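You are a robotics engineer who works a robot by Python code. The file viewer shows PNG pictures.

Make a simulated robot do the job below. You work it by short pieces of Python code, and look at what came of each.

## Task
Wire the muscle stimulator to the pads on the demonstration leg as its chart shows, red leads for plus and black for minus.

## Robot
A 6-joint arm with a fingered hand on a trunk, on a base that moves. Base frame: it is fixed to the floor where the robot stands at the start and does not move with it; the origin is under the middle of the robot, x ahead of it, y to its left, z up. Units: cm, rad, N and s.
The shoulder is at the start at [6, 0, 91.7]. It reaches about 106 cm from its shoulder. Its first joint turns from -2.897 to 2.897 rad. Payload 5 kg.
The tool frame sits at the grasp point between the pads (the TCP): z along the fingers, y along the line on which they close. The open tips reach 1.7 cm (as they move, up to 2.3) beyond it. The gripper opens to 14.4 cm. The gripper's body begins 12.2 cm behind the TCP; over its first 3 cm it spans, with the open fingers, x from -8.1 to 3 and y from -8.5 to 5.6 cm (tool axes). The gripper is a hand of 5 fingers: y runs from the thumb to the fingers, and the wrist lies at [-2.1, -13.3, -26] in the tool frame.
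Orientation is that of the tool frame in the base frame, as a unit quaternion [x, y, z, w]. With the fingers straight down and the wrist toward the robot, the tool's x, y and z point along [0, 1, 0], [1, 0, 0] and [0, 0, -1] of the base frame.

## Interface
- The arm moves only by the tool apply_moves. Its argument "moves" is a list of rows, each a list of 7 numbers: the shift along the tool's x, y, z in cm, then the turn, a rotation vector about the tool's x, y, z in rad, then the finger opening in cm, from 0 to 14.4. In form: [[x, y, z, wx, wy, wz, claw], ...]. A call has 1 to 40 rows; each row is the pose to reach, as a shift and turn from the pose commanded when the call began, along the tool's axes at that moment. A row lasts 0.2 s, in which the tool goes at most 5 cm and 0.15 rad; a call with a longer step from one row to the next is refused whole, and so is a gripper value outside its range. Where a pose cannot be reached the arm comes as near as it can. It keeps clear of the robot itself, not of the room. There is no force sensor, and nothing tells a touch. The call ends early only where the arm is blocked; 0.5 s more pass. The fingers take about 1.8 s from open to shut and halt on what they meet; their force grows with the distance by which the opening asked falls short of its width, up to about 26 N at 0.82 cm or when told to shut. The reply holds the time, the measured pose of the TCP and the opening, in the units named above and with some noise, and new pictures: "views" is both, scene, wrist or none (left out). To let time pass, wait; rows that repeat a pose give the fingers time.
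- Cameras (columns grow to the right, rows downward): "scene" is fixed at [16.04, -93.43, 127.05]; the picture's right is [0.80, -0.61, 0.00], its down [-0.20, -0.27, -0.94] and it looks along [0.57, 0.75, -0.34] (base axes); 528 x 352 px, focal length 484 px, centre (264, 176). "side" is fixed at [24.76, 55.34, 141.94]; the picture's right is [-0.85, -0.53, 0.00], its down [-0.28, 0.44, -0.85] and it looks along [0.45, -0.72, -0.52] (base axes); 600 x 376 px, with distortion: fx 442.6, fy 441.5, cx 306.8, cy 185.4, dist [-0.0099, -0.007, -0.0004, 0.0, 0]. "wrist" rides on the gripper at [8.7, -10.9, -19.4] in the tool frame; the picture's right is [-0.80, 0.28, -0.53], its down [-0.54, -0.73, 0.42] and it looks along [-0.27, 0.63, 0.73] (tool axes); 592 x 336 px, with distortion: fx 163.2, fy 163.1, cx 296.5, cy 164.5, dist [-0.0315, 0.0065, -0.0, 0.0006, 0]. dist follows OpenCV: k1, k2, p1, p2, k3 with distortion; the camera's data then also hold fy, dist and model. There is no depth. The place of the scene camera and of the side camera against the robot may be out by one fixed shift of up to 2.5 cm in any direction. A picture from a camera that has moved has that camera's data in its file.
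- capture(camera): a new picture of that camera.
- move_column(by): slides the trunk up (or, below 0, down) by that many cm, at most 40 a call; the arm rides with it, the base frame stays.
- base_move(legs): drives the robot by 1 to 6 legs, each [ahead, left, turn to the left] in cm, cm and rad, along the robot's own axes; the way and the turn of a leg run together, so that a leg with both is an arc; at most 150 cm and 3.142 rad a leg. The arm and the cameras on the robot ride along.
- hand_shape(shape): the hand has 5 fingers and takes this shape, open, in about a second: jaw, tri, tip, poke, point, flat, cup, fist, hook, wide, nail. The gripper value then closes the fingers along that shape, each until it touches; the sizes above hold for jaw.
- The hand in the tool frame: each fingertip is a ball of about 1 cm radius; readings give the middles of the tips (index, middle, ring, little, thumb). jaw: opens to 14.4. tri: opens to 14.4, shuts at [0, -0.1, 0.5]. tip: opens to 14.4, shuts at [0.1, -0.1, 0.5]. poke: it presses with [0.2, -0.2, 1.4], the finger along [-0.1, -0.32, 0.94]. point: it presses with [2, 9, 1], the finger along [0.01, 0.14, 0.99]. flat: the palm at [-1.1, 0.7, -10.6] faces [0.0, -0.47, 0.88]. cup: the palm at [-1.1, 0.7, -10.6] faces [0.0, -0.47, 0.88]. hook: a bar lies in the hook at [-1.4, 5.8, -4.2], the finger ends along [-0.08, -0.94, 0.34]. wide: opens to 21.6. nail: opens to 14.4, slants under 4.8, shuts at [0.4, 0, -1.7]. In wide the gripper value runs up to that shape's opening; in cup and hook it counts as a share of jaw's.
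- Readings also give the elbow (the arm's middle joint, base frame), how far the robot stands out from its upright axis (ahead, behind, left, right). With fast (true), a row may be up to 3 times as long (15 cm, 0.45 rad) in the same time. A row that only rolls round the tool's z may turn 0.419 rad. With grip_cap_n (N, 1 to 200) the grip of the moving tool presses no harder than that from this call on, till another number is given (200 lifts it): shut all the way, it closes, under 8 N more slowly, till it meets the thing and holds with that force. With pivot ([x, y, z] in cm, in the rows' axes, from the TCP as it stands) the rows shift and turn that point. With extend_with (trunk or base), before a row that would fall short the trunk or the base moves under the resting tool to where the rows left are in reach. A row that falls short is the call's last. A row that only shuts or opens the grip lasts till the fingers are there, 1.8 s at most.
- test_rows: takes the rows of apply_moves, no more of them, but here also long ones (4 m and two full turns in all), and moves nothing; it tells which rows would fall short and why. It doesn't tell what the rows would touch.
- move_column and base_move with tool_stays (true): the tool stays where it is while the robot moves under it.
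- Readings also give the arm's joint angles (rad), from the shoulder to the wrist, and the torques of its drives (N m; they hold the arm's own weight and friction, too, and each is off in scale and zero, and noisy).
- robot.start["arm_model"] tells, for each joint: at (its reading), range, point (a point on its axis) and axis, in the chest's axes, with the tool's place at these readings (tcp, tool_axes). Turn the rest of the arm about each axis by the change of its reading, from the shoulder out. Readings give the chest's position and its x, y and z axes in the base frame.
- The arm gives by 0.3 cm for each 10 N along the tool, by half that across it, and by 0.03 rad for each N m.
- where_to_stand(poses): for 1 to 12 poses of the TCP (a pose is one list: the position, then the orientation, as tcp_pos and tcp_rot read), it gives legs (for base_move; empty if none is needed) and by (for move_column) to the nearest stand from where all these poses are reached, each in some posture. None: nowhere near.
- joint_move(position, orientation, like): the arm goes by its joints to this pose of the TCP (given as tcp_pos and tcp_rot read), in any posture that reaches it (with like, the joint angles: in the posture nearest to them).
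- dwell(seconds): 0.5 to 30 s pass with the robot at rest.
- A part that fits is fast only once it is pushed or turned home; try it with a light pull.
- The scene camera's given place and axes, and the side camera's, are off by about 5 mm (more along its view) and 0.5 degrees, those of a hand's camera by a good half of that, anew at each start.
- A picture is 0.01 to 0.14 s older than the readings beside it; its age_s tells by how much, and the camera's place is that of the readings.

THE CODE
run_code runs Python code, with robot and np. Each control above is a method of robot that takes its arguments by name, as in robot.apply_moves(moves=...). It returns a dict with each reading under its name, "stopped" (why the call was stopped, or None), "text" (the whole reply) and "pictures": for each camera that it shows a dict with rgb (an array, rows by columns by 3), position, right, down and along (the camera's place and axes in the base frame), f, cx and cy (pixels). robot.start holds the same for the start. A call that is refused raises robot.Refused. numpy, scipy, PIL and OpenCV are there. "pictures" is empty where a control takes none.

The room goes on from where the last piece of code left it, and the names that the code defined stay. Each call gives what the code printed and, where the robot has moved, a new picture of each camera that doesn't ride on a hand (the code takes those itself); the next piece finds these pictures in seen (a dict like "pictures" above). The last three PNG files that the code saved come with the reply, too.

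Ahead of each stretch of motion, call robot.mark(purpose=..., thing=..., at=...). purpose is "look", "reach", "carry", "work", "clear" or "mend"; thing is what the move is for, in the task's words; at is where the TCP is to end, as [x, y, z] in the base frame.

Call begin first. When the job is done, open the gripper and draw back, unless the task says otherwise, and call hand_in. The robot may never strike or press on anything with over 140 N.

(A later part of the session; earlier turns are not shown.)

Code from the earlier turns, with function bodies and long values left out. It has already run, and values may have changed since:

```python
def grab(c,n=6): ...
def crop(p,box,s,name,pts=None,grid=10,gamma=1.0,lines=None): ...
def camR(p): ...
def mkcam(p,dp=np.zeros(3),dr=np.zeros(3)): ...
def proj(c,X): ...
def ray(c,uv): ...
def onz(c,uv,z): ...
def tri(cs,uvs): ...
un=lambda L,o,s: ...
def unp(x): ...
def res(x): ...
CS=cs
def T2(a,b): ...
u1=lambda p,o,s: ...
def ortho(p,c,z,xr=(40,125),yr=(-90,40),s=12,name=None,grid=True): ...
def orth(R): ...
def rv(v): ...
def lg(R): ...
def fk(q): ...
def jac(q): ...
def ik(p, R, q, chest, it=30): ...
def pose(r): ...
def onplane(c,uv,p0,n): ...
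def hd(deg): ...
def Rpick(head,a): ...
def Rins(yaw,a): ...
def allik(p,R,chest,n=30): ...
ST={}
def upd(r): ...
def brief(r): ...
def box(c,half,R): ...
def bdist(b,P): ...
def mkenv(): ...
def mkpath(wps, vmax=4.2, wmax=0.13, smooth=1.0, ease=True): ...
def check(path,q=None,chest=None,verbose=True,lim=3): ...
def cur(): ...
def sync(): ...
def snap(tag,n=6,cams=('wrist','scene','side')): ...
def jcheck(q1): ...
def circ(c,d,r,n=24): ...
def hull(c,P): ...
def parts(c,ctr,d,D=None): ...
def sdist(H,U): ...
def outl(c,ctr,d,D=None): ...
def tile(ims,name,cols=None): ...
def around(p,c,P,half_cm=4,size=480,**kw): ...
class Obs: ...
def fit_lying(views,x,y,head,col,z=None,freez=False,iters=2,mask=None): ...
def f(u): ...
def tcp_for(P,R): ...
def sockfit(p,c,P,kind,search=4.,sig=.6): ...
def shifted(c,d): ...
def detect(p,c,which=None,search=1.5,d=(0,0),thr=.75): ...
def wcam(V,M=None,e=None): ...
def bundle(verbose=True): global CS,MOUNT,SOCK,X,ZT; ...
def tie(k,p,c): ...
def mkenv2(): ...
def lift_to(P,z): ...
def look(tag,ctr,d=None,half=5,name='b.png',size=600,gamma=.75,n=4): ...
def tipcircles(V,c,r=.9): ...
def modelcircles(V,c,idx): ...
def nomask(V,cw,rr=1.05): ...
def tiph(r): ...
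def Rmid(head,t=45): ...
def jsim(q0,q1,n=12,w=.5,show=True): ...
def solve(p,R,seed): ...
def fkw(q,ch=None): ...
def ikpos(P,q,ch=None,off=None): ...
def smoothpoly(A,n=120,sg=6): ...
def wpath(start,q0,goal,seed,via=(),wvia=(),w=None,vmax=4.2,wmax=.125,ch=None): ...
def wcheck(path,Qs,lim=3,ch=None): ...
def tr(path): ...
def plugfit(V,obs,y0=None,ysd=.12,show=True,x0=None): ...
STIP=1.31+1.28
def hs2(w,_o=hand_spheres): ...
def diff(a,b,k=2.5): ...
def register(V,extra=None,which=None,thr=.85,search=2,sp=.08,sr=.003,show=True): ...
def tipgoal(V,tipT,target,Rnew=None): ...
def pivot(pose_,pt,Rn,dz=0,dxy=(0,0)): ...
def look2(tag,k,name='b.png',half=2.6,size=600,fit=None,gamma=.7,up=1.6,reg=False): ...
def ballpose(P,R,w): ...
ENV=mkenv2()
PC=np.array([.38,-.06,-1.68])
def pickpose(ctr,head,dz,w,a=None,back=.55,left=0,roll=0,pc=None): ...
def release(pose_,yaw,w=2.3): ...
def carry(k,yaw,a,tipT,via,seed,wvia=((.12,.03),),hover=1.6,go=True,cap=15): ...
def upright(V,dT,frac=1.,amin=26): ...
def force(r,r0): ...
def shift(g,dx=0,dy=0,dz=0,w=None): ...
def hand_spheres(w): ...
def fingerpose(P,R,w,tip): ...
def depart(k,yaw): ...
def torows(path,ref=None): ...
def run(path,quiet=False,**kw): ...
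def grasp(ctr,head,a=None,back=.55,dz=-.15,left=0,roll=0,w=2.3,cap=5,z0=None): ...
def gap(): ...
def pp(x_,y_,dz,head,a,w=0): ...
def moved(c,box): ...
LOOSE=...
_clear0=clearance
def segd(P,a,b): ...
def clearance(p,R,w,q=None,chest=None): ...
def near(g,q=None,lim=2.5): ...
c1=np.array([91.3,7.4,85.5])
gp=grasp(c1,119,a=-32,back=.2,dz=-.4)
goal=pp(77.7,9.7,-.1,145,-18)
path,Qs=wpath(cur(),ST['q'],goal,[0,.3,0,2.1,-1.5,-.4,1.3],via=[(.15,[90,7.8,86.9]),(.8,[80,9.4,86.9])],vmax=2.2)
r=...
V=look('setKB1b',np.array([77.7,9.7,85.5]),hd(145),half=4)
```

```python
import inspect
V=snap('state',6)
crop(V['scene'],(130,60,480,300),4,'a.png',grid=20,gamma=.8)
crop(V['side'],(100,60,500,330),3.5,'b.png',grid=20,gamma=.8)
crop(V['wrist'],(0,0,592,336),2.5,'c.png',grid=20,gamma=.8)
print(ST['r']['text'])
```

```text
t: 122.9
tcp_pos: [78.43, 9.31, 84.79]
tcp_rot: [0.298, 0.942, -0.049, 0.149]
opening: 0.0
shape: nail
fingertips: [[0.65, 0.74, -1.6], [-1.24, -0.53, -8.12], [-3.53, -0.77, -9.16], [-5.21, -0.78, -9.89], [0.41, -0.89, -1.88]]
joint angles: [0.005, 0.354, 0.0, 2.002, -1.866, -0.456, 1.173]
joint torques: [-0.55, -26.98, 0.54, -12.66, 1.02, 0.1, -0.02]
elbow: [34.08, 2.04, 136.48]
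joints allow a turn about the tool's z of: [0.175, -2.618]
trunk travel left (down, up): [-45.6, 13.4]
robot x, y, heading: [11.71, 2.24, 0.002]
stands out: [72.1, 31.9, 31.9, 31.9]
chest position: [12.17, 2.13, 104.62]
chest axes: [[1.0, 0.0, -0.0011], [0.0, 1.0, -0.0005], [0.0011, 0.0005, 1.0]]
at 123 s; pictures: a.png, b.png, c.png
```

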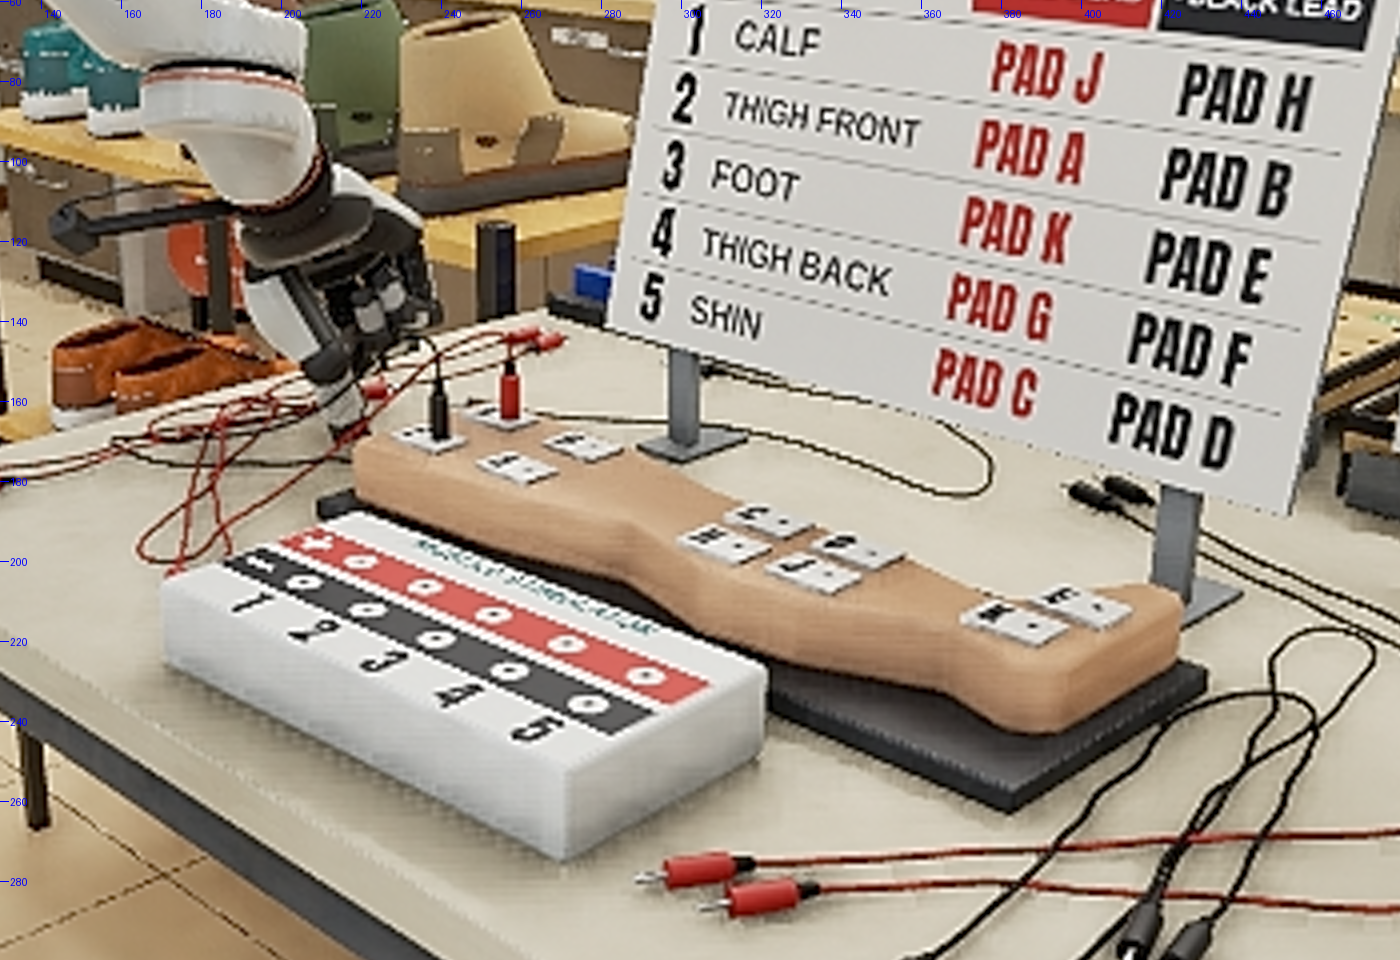

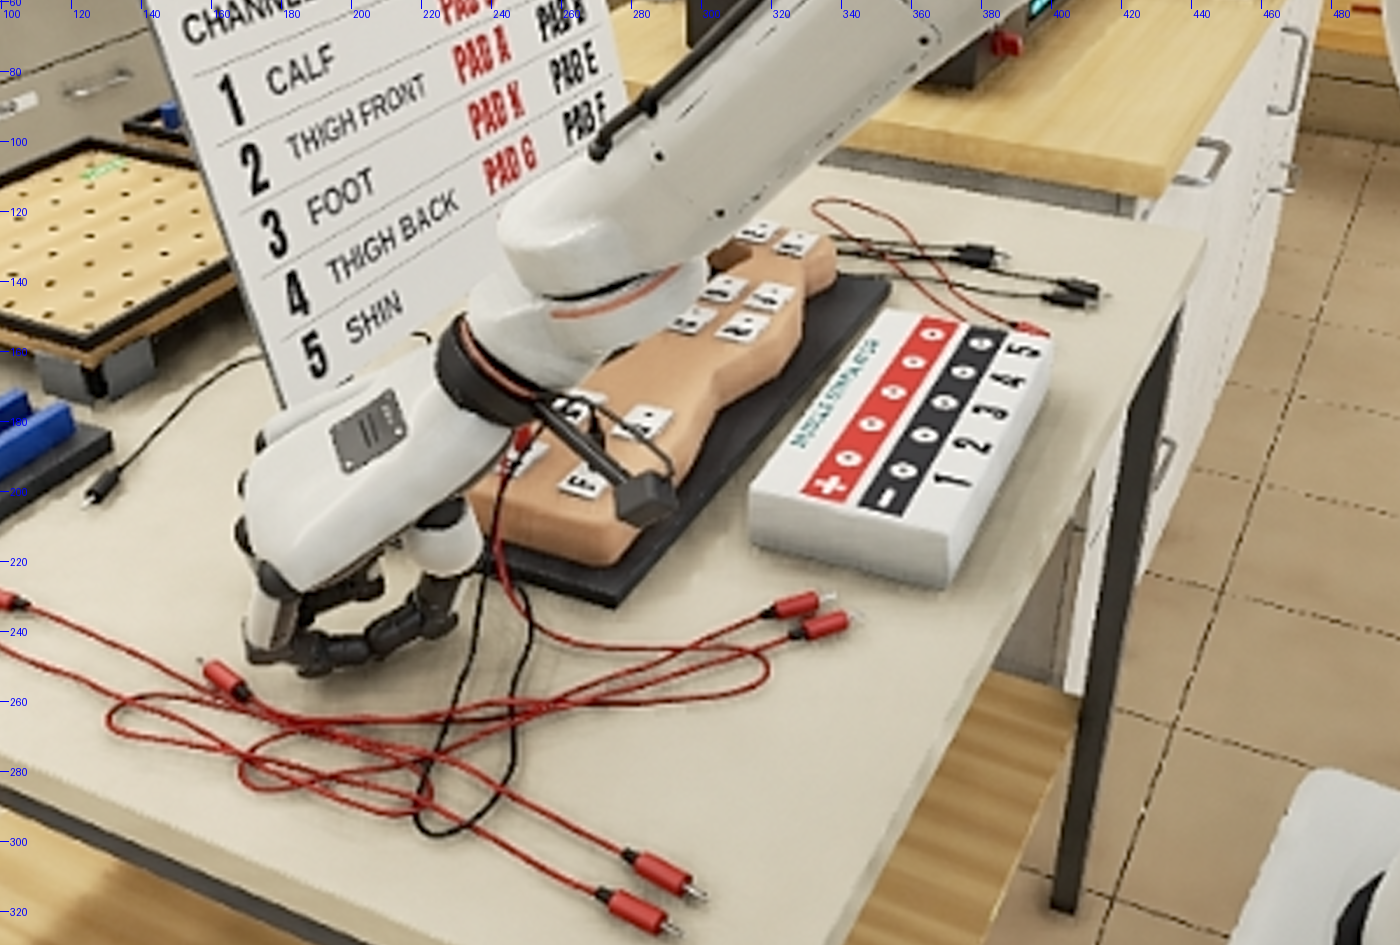

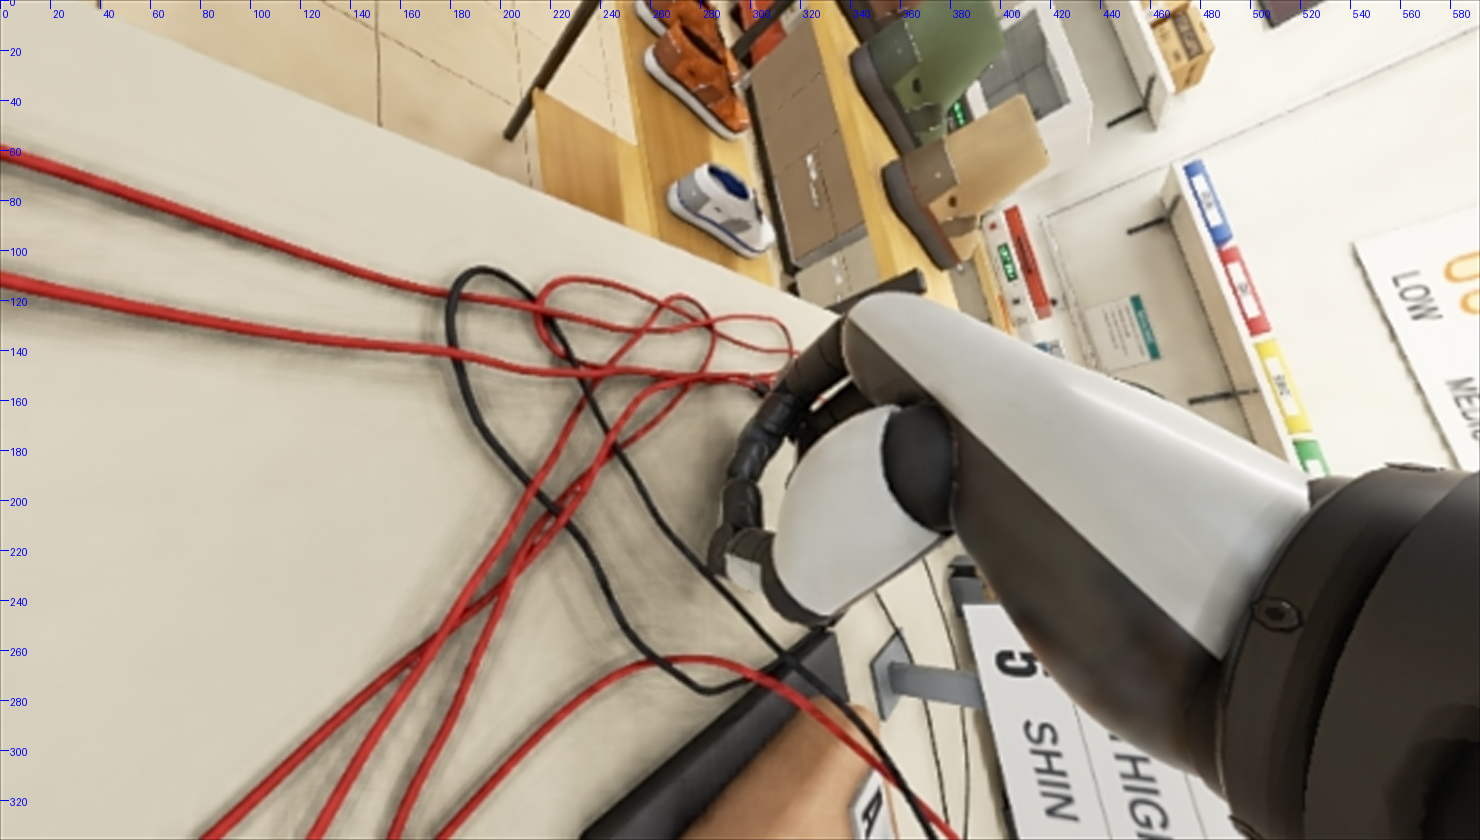

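```python
S=grab('scene',8)
crop(S,(225,140,315,180),14,'a.png',grid=5,gamma=.8)
for uv in [(248,160),(244,160),(252,161),(263,163),(280,164),(305,152),(375,175)]:
    print(uv,onz(CS['scene'],np.array(uv,float),85.5).round(1),onz(CS['scene'],np.array(uv,float),85.1).round(1))
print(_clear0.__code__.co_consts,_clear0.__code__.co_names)
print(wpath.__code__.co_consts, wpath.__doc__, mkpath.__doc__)
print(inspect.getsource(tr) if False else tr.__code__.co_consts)
```

```text
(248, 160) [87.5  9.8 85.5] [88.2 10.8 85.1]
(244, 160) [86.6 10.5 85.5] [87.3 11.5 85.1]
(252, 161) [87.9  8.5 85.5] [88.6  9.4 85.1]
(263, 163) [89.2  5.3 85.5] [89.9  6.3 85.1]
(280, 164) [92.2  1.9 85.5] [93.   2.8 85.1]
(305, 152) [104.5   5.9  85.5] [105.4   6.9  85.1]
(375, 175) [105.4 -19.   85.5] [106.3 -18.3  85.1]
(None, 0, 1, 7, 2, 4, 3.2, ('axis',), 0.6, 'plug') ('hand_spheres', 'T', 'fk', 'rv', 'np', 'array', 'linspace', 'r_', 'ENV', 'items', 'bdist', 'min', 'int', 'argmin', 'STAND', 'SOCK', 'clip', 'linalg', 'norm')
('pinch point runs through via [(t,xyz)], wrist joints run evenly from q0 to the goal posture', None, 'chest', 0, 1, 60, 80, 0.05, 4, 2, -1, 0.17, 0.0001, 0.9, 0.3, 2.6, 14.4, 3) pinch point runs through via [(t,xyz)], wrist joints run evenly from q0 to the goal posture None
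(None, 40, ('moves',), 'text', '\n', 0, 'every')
at 123 s; pictures: a.png
```

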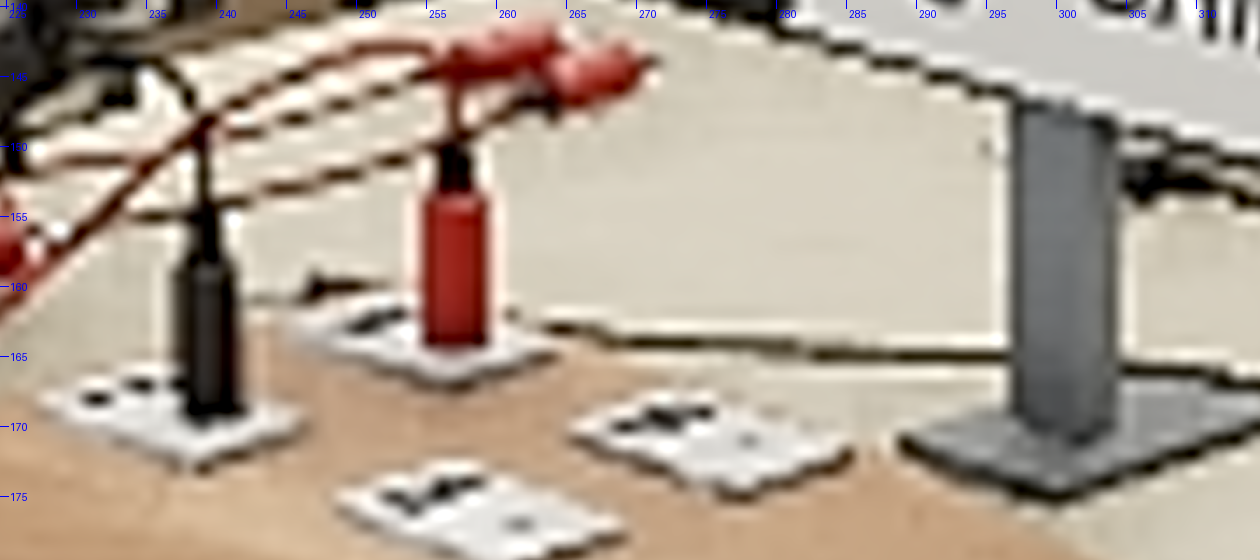

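```python
c0=onz(CS['scene'],np.array([250.5,161.3]),85.5); print(c0)
for head in (130,120,110):
  for a in (-10,0,10,20,34):
    g=pickpose(c0,head,-.15,2.3,a=a,back=.3)
    q,e=ik(g[0],g[1],ST['q'],ST['chest'],60)
    print(head,a,round(e,2),q.round(2),near(g,q,3.5))
print(ENV.keys())
```

```text
[87.388  8.491 85.5  ]
130 -10 0.0 [ 0.02  0.59  0.    1.62 -2.25 -0.51  1.88] {'plate': (2.7, 8), 'chart': (2.3, 13), 'KA2': (3.2, 8)}
130 0 0.0 [ 0.07  0.66  0.    1.5  -2.17 -0.74  2.  ] {'plate': (2.5, 8), 'chart': (0.3, 22), 'KA2': (2.9, 8)}
130 10 0.0 [ 0.12  0.75  0.    1.37 -2.07 -0.97  2.13] {'plate': (2.2, 8), 'chart': (-1.7, 22), 'postL': (2.9, 22), 'KA2': (2.7, 8)}
130 20 0.0 [ 0.16  0.86  0.    1.23 -1.97 -1.19  2.28] {'plate': (2.0, 8), 'leg': (3.2, 10), 'chart': (-3.2, 22), 'postL': (1.0, 22), 'KA2': (2.4, 8)}
130 34 0.0 [ 0.21  1.03  0.    1.   -1.8  -1.49  2.51] {'plate': (1.6, 8), 'leg': (2.8, 10), 'chart': (-2.4, 23), 'postL': (-0.7, 22), 'footL': (3.3, 13), 'KA2': (2.0, 8)}
120 -10 0.0 [-0.02  0.56  0.    1.67 -2.47 -0.37  2.17] {'plate': (3.4, 8), 'chart': (1.9, 14)}
120 0 0.0 [ 0.05  0.62  0.    1.58 -2.25 -0.58  2.14] {'plate': (3.2, 8), 'chart': (0.7, 22)}
120 10 0.0 [ 0.1   0.69  0.    1.48 -2.1  -0.79  2.19] {'plate': (2.9, 8), 'chart': (-0.9, 22), 'postL': (2.6, 22), 'KA2': (2.9, 15)}
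120 20 0.0 [ 0.15  0.77  0.    1.38 -1.97 -1.    2.28] {'plate': (2.6, 8), 'leg': (3.2, 10), 'chart': (-1.8, 22), 'postL': (0.5, 22), 'KA2': (2.2, 15)}
120 34 0.0 [ 0.21  0.91  0.    1.22 -1.8  -1.27  2.44] {'plate': (2.2, 8), 'leg': (2.3, 10), 'chart': (-3.0, 22), 'postL': (-1.5, 22), 'footL': (2.7, 14), 'KA2': (1.3, 15)}
110 -10 0.0 [-0.06  0.55  0.    1.69 -2.9  -0.28  2.7 ] {'chart': (1.2, 14)}
110 0 0.0 [ 0.02  0.58  0.    1.64 -2.41 -0.44  2.37] {'chart': (0.2, 14), 'KA2': (3.5, 15)}
110 10 0.0 [ 0.08  0.63  0.    1.58 -2.15 -0.62  2.28] {'chart': (-1.1, 21), 'postL': (2.9, 22), 'KA2': (2.6, 15)}
110 20 0.0 [ 0.14  0.7   0.    1.51 -1.97 -0.81  2.29] {'plate': (3.4, 8), 'chart': (-2.1, 21), 'postL': (0.9, 22), 'footL': (3.2, 14), 'KA2': (1.7, 15)}
110 34 0.0 [ 0.21  0.81  0.    1.4  -1.77 -1.07  2.38] {'plate': (3.0, 15), 'leg': (2.1, 11), 'chart': (-1.1, 22), 'postL': (-0.7, 22), 'footL': (1.8, 14), 'plugA': (2.8, 24), 'arcA': (2.1, 25), 'KA2': (0.3, 13)}
dict_keys(['table', 'stim', 'plate', 'leg', 'toe', 'chart', 'postL', 'postR', 'footL', 'footR', 'blocks', 'peg', 'rack', 'counter', 'blue'])
at 123 s; pictures: none, as the robot has not moved
```

```python
TIP7=np.array([0.05,4.55,0.38])
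Rr=Rpick(105,0)
tail=c0-1.9*hd(130)
g=fingerpose([tail[0],tail[1],90.3],Rr,7,TIP7)
p0,R0,w0=cur()
mid=(p0+[0.3,0,2.2],R0,2.5)
path=mkpath([cur(),mid,(g[0]+[-2,.5,.8],rv([0,0,.12])@Rr,6),g])
print(len(path)); Q=check(path,lim=3)
gl=fingerpose([tail[0],tail[1],86.6],Rr,7,TIP7); print(near(gl,None,4))
ge=fingerpose([tail[0]-8.6,tail[1]+1.4,86.6],Rpick(115,0),7,TIP7); print(near(ge,None,4))
tr(path)
```

```text
10
rows 10 ikerr 0.00 limit margin [2.81 1.66 0.57 0.3  2.34 0.41] min|q6| 0.46 maxstep 0.21 qend [ 0.04  0.4   0.    1.75 -2.56 -0.47  2.59]
  near: {'table': (0.24, 0, 0), 'chart': (2.13, 16, 9), 'arcF': (2.35, 9, 0)}
{'plate': (2.6, 6), 'leg': (3.4, 13), 'chart': (1.5, 16), 'postL': (3.9, 14)}
{'plate': (3.4, 6), 'leg': (3.0, 14), 'arcA': (1.4, 6), 'arcF': (-1.1, 8)}
every row is in reach
at 123 s; pictures: scene, side
```

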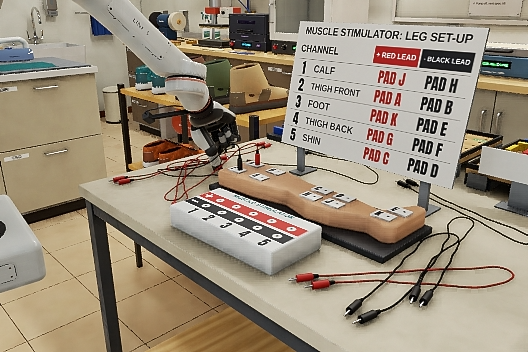

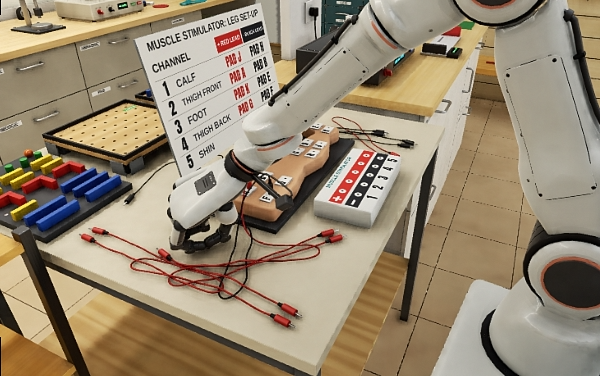

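```python
for hh,aa in [(105,-10),(115,-10),(115,-15),(125,-12)]:
    Rr=Rpick(hh,aa); gl=fingerpose([tail[0],tail[1],86.6],Rr,7,TIP7); print(hh,aa,near(gl,None,4))
Rr=Rpick(115,-12)
g=fingerpose([tail[0],tail[1],89.6],Rr,7,TIP7)
path=mkpath([cur(),(p0+[0.3,0,2.0],R0,2.5),(g[0]+[-1.8,.5,.8],rv([0,0,.1])@Rr,6),g])
Q=check(path,lim=3)
if tr(path):
    robot.mark(purpose='reach',thing='black plug by the chart foot',at=g[0].tolist())
    r=run(path,grip_cap_n=12)
    V=look('kb1',c0,hd(130),half=5)
```

```text
105 -10 {'plate': (2.6, 6), 'chart': (2.4, 16), 'KA2': (4.0, 0)}
115 -10 {'plate': (1.1, 6), 'leg': (3.1, 8), 'chart': (2.0, 14)}
115 -15 {'plate': (1.1, 6), 'leg': (3.1, 6), 'chart': (2.5, 14)}
125 -12 {'plate': (-0.3, 6), 'leg': (1.6, 8), 'chart': (1.3, 14), 'KA2': (3.0, 6)}
rows 8 ikerr 0.00 limit margin [2.85 1.68 0.57 0.14 2.39 0.55] min|q6| 0.36 maxstep 0.30 qend [-0.01  0.38  0.    1.79 -2.72 -0.36  2.45]
  near: {'table': (0.22, 0, 0), 'chart': (2.62, 16, 7), 'arcF': (2.34, 9, 0)}
every row is in reach
t 125.0 tcp [84.48, 5.04, 90.04] err [ 0.01 -0.1   0.06] open 6.37 q [-0.0, 0.39, 0.0, 1.79, -2.71, -0.36, 2.45] tau2 -30.9 tips [-0.08, 4.62, 0.27] [-0.13, -4.42, -0.16]
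at 125 s; pictures: scene, side, b.png
```

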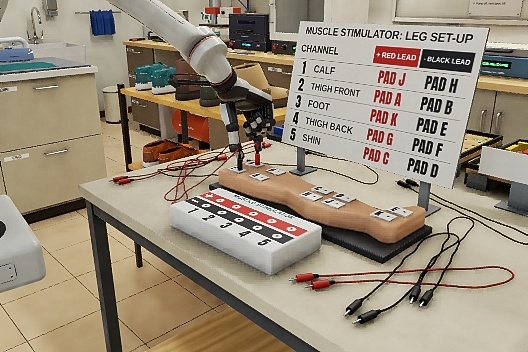

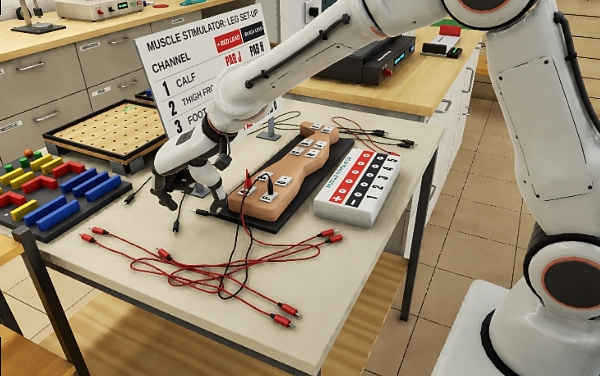

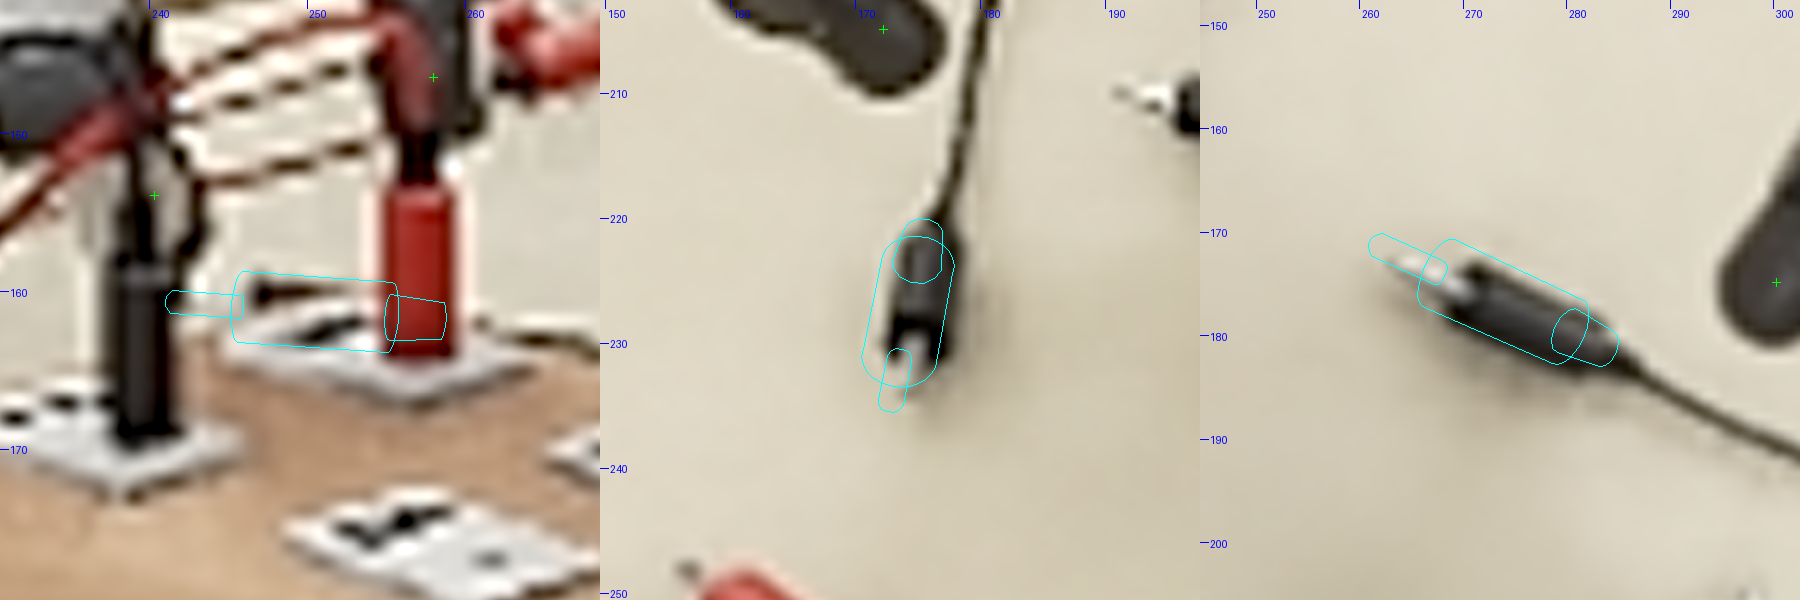

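```python
cw=wcam(V)
o=fit_lying([(V['wrist']['img'],cw),(V['side']['img'],CS['side'])],87.6,8.0,130,'k',iters=3)
print(o)
o2=fit_lying([(V['side']['img'],CS['side'])],86.8,1.2,10,'k',iters=3); print(o2)
tile([ortho(V['side'],CS['side'],85.3,(45,112),(-15,30),16),ortho(V['wrist'],cw,85.3,(45,112),(-15,30),16)],'a.png')
```

```text
Traceback (most recent call last):
  File "code86", line 3, in <module>
    o=fit_lying([(V['wrist']['img'],cw),(V['side']['img'],CS['side'])],87.6,8.0,130,'k',iters=3)
IndexError: only integers, slices (`:`), ellipsis (`...`), numpy.newaxis (`None`) and integer or boolean arrays are valid indices
at 125 s; pictures: none, as the robot has not moved
```

```python
o=fit_lying([(V['wrist'],cw),(V['side'],CS['side'])],87.6,8.0,130,'k',iters=3)
print(o)
o2=fit_lying([(V['side'],CS['side'])],86.8,1.2,10,'k',iters=3); print(o2)
tile([ortho(V['side'],CS['side'],85.3,(45,112),(-15,30),16),ortho(V['wrist'],cw,85.3,(45,112),(-15,30),16)],'a.png')
```

```text
(array([87.439,  8.004, 85.509]), np.float64(130.9906447384464), np.float64(0.18232941500062372))
(array([85.609,  1.158, 85.509]), np.float64(16.770037556347496), np.float64(0.2690377168795275))
at 125 s; pictures: a.png
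```

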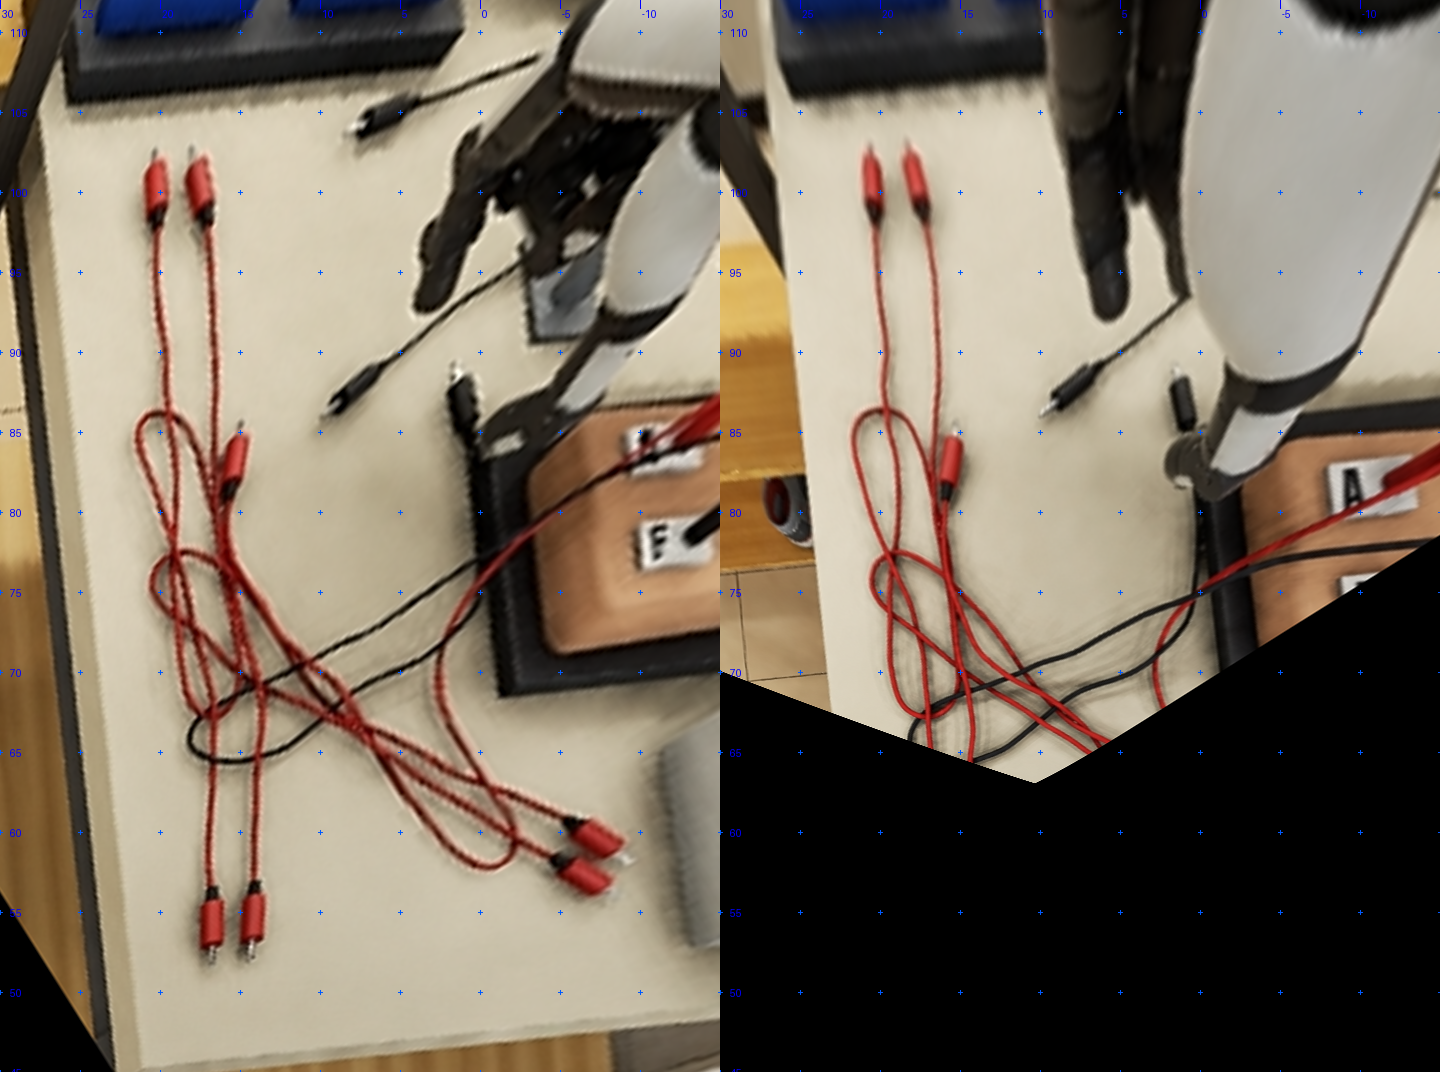

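```python
LOOSE['KA2']=([86.7,1.2,85.5],14)
c0=o[0]; h0=o[1]
TIPn=np.array(ST['r']['fingertips'][0])
tail=c0-2.3*hd(h0)+0.15*hd(h0-90)
rf=ST['r']
off=ST['p']-ST['cp']; off[2]=0
gs=[fingerpose([tail[0]-off[0],tail[1]-off[1],z],Rr,7,TIPn) for z in (88.4,87.4,86.8,86.45)]
print(near(gs[-1]))
robot.mark(purpose='work',thing='black plug: draw it out from the chart',at=gs[-1][0].tolist())
r=run(gs); print(tiph(r),force(r,rf))
V=look('kb1 press',c0,hd(h0),half=5)
```

```text
{'plate': (0.5, 6), 'chart': (1.6, 16)}
t 126.3 tcp [84.72, 4.77, 86.8] err [-0.09  0.13  0.1 ] open 7.07 q [0.0, 0.44, 0.0, 1.8, -2.63, -0.3, 2.32] tau2 -29.4 tips [-0.07, 4.46, 0.41] [-0.02, -4.62, 0.3]
[86.438 86.485] [ 2.243 -0.232  1.704]
at 126 s; pictures: scene, side, b.png
```

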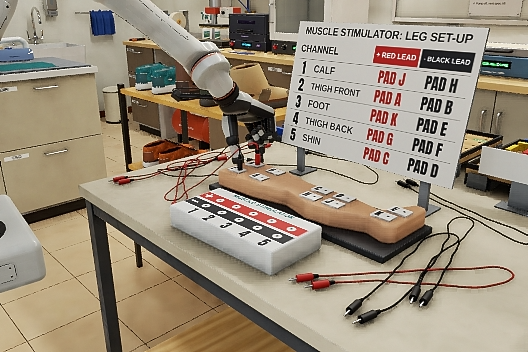

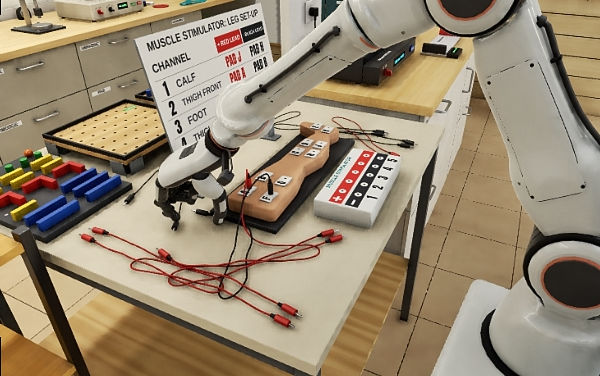

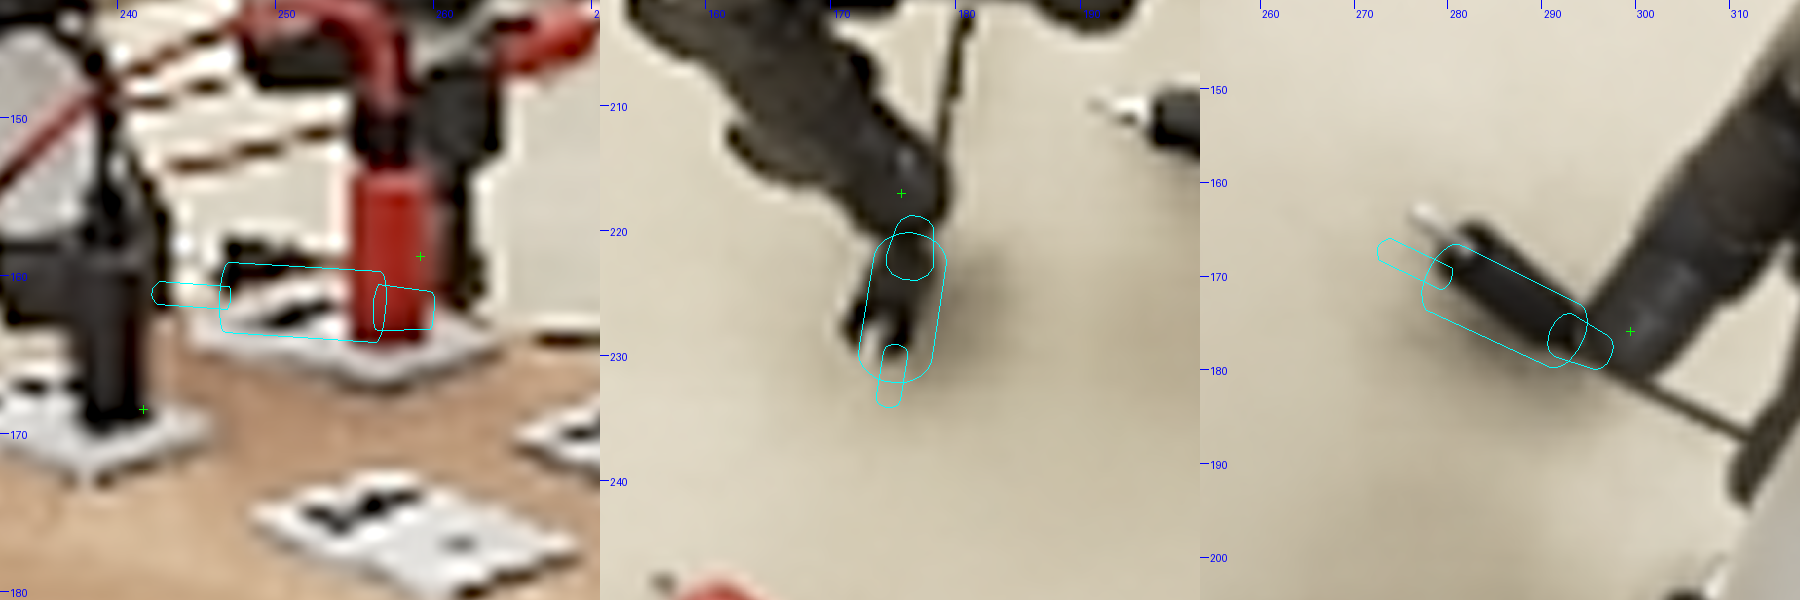

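```python
for xy in [(78,9.8),(77,10),(78.5,10.8)]:
  for head in (128,138,148):
    g=pickpose([xy[0],xy[1],0],head,-.15,2.3,a=33)
    q,e=ik(g[0],g[1],np.array([.1,.8,0,1.3,-1.8,-1.5,2.3]),ST['chest'],60)
    print(xy,head,q.round(2),near(g,q,3))
```

```text
(78, 9.8) 128 [ 0.22  0.73  0.    1.53 -1.79 -1.28  2.23] {'plate': (0.9, 13), 'leg': (0.4, 22), 'plugA': (0.4, 24), 'arcA': (-1.2, 24), 'arcF': (2.2, 25), 'KA2': (1.3, 14), 'RC1': (2.9, 1)}
(78, 9.8) 138 [ 0.2   0.82  0.    1.38 -1.82 -1.46  2.27] {'plate': (1.6, 13), 'leg': (2.1, 22), 'chart': (2.9, 22), 'plugA': (1.4, 24), 'arcA': (0.5, 24), 'KA2': (2.1, 13), 'RC1': (2.4, 1)}
(78, 9.8) 148 [ 0.18  0.91  0.    1.21 -1.82 -1.65  2.32] {'plate': (2.5, 13), 'leg': (2.4, 11), 'chart': (2.0, 22), 'arcA': (2.4, 24), 'KA2': (2.8, 13), 'RC1': (1.9, 1)}
(77, 10) 128 [ 0.22  0.71  0.    1.57 -1.79 -1.27  2.21] {'plate': (1.1, 13), 'leg': (-0.1, 22), 'plugA': (0.4, 24), 'plugF': (3.0, 24), 'arcA': (-1.6, 24), 'arcF': (1.5, 25), 'KA2': (1.7, 14), 'RC1': (2.9, 1)}
(77, 10) 138 [ 0.2   0.79  0.    1.42 -1.82 -1.44  2.25] {'plate': (1.9, 13), 'leg': (1.5, 22), 'plugA': (1.2, 24), 'arcA': (-0.1, 24), 'arcF': (2.7, 8), 'KA2': (2.8, 13), 'RC1': (2.4, 1)}
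(77, 10) 148 [ 0.18  0.88  0.    1.26 -1.83 -1.62  2.29] {'plate': (2.8, 13), 'leg': (2.4, 24), 'chart': (3.0, 22), 'plugA': (2.7, 24), 'arcA': (1.8, 24), 'RC1': (2.1, 1)}
(78.5, 10.8) 128 [ 0.2   0.74  0.    1.52 -1.79 -1.27  2.24] {'plate': (1.7, 13), 'leg': (1.2, 22), 'plugA': (1.2, 24), 'arcA': (-0.2, 24), 'arcF': (2.4, 25), 'KA2': (2.1, 14), 'RC1': (2.0, 1)}
(78.5, 10.8) 138 [ 0.19  0.83  0.    1.36 -1.82 -1.45  2.28] {'plate': (2.5, 13), 'leg': (2.4, 24), 'chart': (2.6, 22), 'plugA': (2.4, 24), 'arcA': (1.4, 25), 'KA2': (2.8, 13), 'RC1': (1.5, 1)}
(78.5, 10.8) 148 [ 0.16  0.92  0.    1.19 -1.82 -1.64  2.33] {'leg': (2.8, 24), 'chart': (2.1, 22), 'RC1': (1.1, 1)}
at 126 s; pictures: none, as the robot has not moved
```

```python
TIPn=np.array(ST['r']['fingertips'][0])
p0,R0,w0=cur(); t0=p0+R0@TIPn
t1=np.array([79.55,9.0,t0[2]-0.05])
wps=[cur()]+[fingerpose(t0+(t1-t0)*s+[0,.6*np.sin(np.pi*s),-.05],Rpick(115+6*s,-12),7,TIPn) for s in (.33,.66,1)]
path=mkpath(wps,vmax=1.7)
check(path,lim=2)
robot.mark(purpose='work',thing='black plug: draw it out from the chart',at=path[-1][0].tolist())
r=run(path); print(tiph(r),force(r,rf))
V=look('kb1 dragged',np.array([77.8,10.4,85.5]),hd(140),half=6)
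```

```text
rows 8 ikerr 0.00 limit margin [2.84 1.63 0.46 0.24 2.57 0.69] min|q6| 0.25 maxstep 0.10 qend [-0.01  0.24  0.    2.1  -2.24 -0.25  1.84]
  near: {'table': (0.04, 0, 6), 'plate': (0.6, 6, 0), 'chart': (1.88, 16, 0), 'arcA': (1.22, 6, 7), 'arcF': (-1.2, 8, 7)}
t 128.3 tcp [75.65, 7.01, 86.85] err [0.   0.18 0.25] open 7.11 q [-0.02, 0.23, 0.0, 2.1, -2.24, -0.23, 1.83] tau2 -23.0 tips [0.12, 4.46, 0.39] [0.02, -4.72, 0.4]
[86.476 86.421] [ 0.702 -1.633 10.   ]
at 128 s; pictures: scene, side, b.png
```

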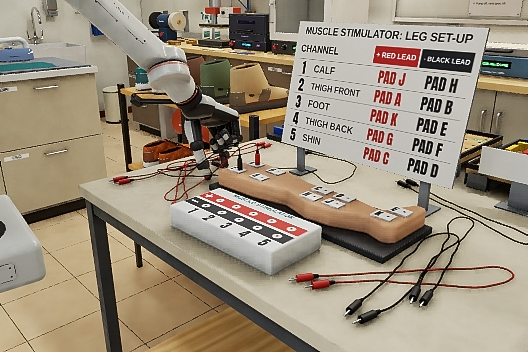

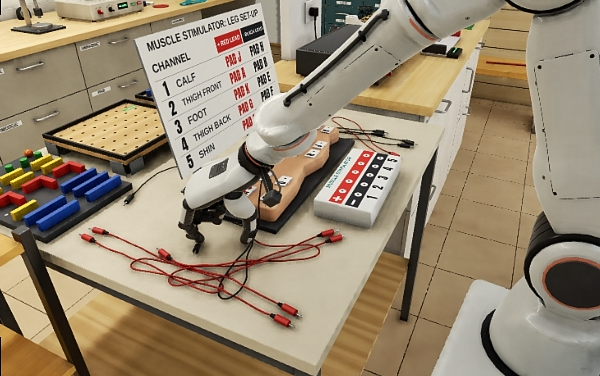

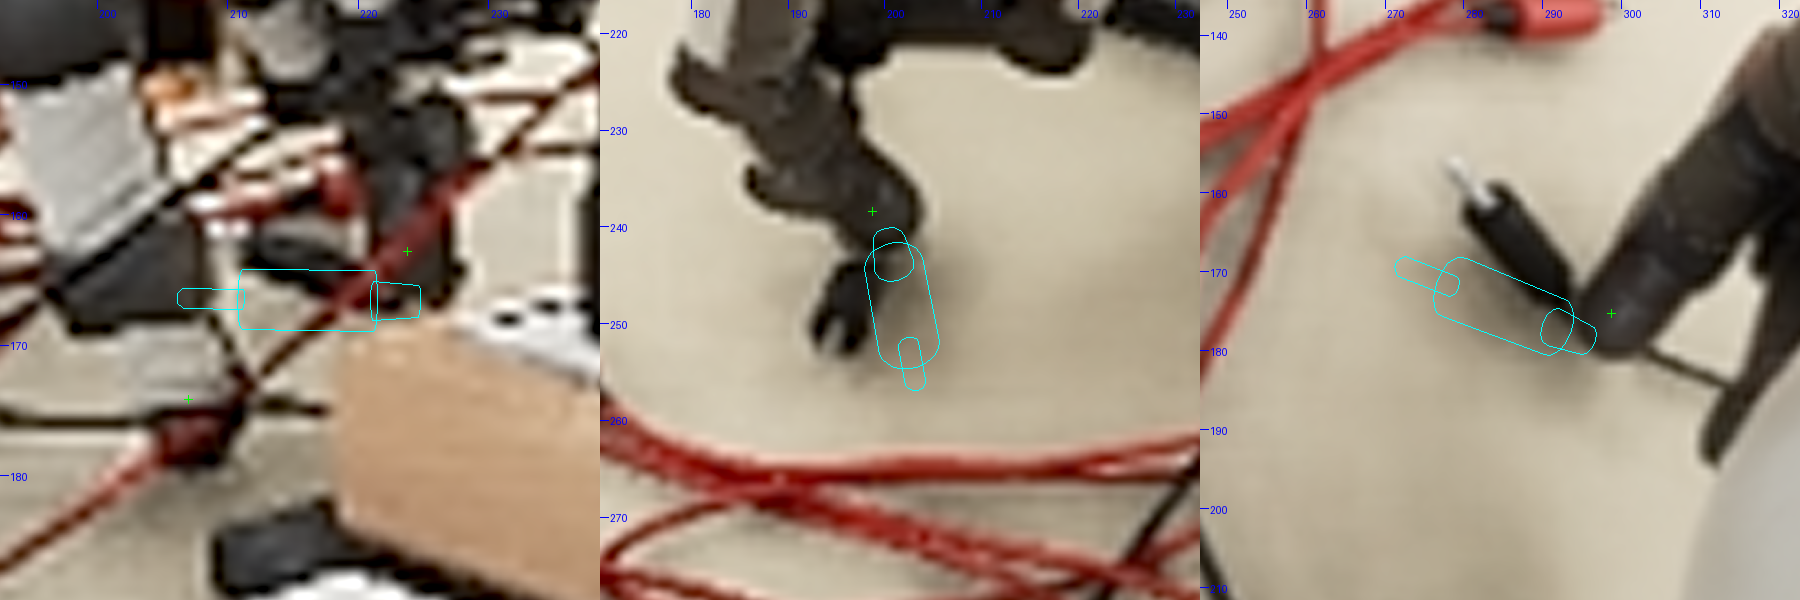

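```python
p0,R0,w0=cur()
g=pickpose([78.3,10.7,0],136,2.4,2.3,a=33)
path=mkpath([cur(),(p0+[.3,.1,1.2],R0,6.5),(p0+[1.6,1.8,2.6],rv([0,0,.08])@Rpick(121,0),4),g])
check(path,lim=2)
if tr(path):
    robot.mark(purpose='reach',thing='black plug',at=g[0].tolist())
    r=run(path)
    V=look('kb1 hover',np.array([78.3,10.7,85.5]),hd(136),half=6)
    cw=wcam(V)
    o=fit_lying([(V['wrist'],cw),(V['side'],CS['side'])],78.3,10.7,128,'k',iters=3); print(o)
```

```text
rows 9 ikerr 0.00 limit margin [2.67 1.29 0.48 0.59 1.42 0.68] min|q6| 0.27 maxstep 0.19 qend [ 0.19  0.77  0.    1.4  -1.81 -1.45  2.32]
  near: {'table': (0.49, 0, 0), 'arcA': (1.48, 6, 0), 'arcF': (-0.91, 8, 0)}
every row is in reach
t 130.7 tcp [78.25, 10.72, 87.1] err [-0.06 -0.06  0.01] open 2.31 q [0.19, 0.76, 0.0, 1.4, -1.82, -1.44, 2.32] tau2 -35.4 tips [0.3, 2.19, -1.56] [0.27, -2.31, -1.73]
(array([76.069, 12.002, 85.509]), np.float64(106.45274910036757), np.float64(0.3084879420310065))
at 131 s; pictures: scene, side, b.png
```

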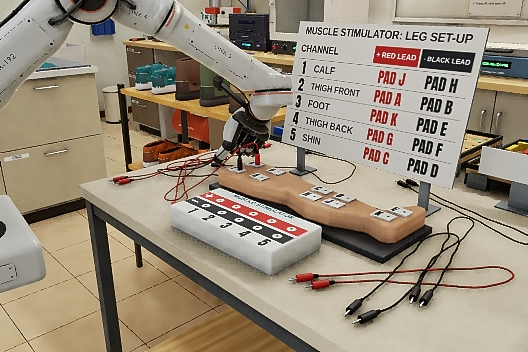

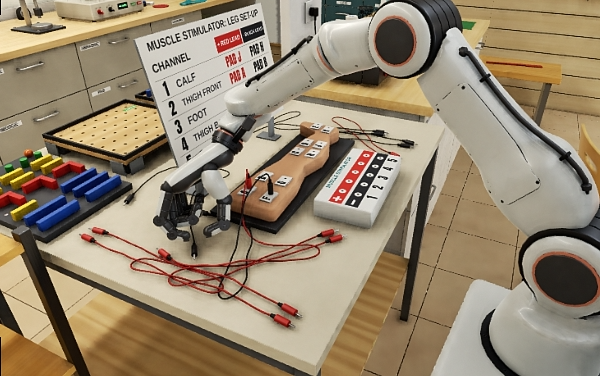

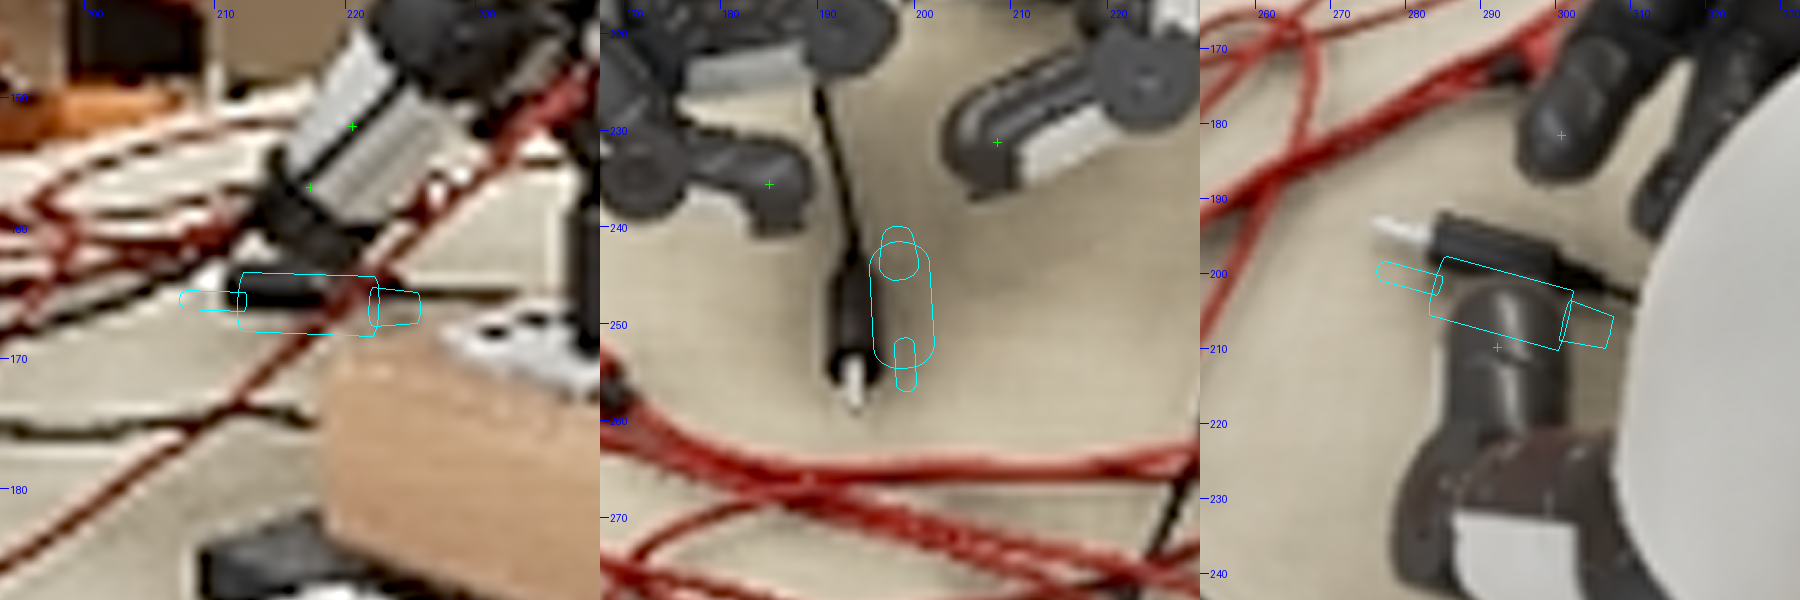

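```python
def lyfit(pin_side=None,**k): pass
def seed(cam,uv_pin,uv_tail):
    a=onz(cam,np.array(uv_pin,float),85.5); b=onz(cam,np.array(uv_tail,float),85.45); d=(a-b)[:2]; d/=np.linalg.norm(d)
    return a[:2]-d*STIP,np.degrees(np.arctan2(d[1],d[0]))
s1=seed(cw,(276,193),(307,202)); s2=seed(CS['side'],(193.6,258.5),(193.6,241)); print(s1,s2)
o=fit_lying([(V['wrist'],cw)],s1[0][0],s1[0][1],s1[1],'k',iters=3,mask=nomask(V,cw)); print(o)
o2=fit_lying([(V['side'],CS['side'])],s1[0][0],s1[0][1],s1[1],'k',iters=3); print(o2)
tile([around(V[c],cc,o[0],4,600,lines=outl(cc,o[0],hd(o[1])),gamma=.75) for c,cc in [('side',CS['side']),('wrist',cw)]],'a.png')
g=pickpose(o[0],o[1],-.15,2.3,a=33); print(near(g,ST['q'],3))
```

```text
(array([78.648, 11.746]), np.float64(134.88550400395198)) (array([78.749, 11.654]), np.float64(134.44052295203494))
(array([78.847, 11.374, 85.509]), np.float64(132.70482111635278), np.float64(0.24698681956964846))
(array([78.628, 11.657, 85.509]), np.float64(134.89081816956602), np.float64(0.16434910557677823))
{'plate': (2.6, 13), 'leg': (2.4, 24), 'plugA': (2.3, 24), 'arcA': (0.9, 25), 'KA2': (2.9, 13), 'RC1': (1.2, 1)}
at 131 s; pictures: a.png
```

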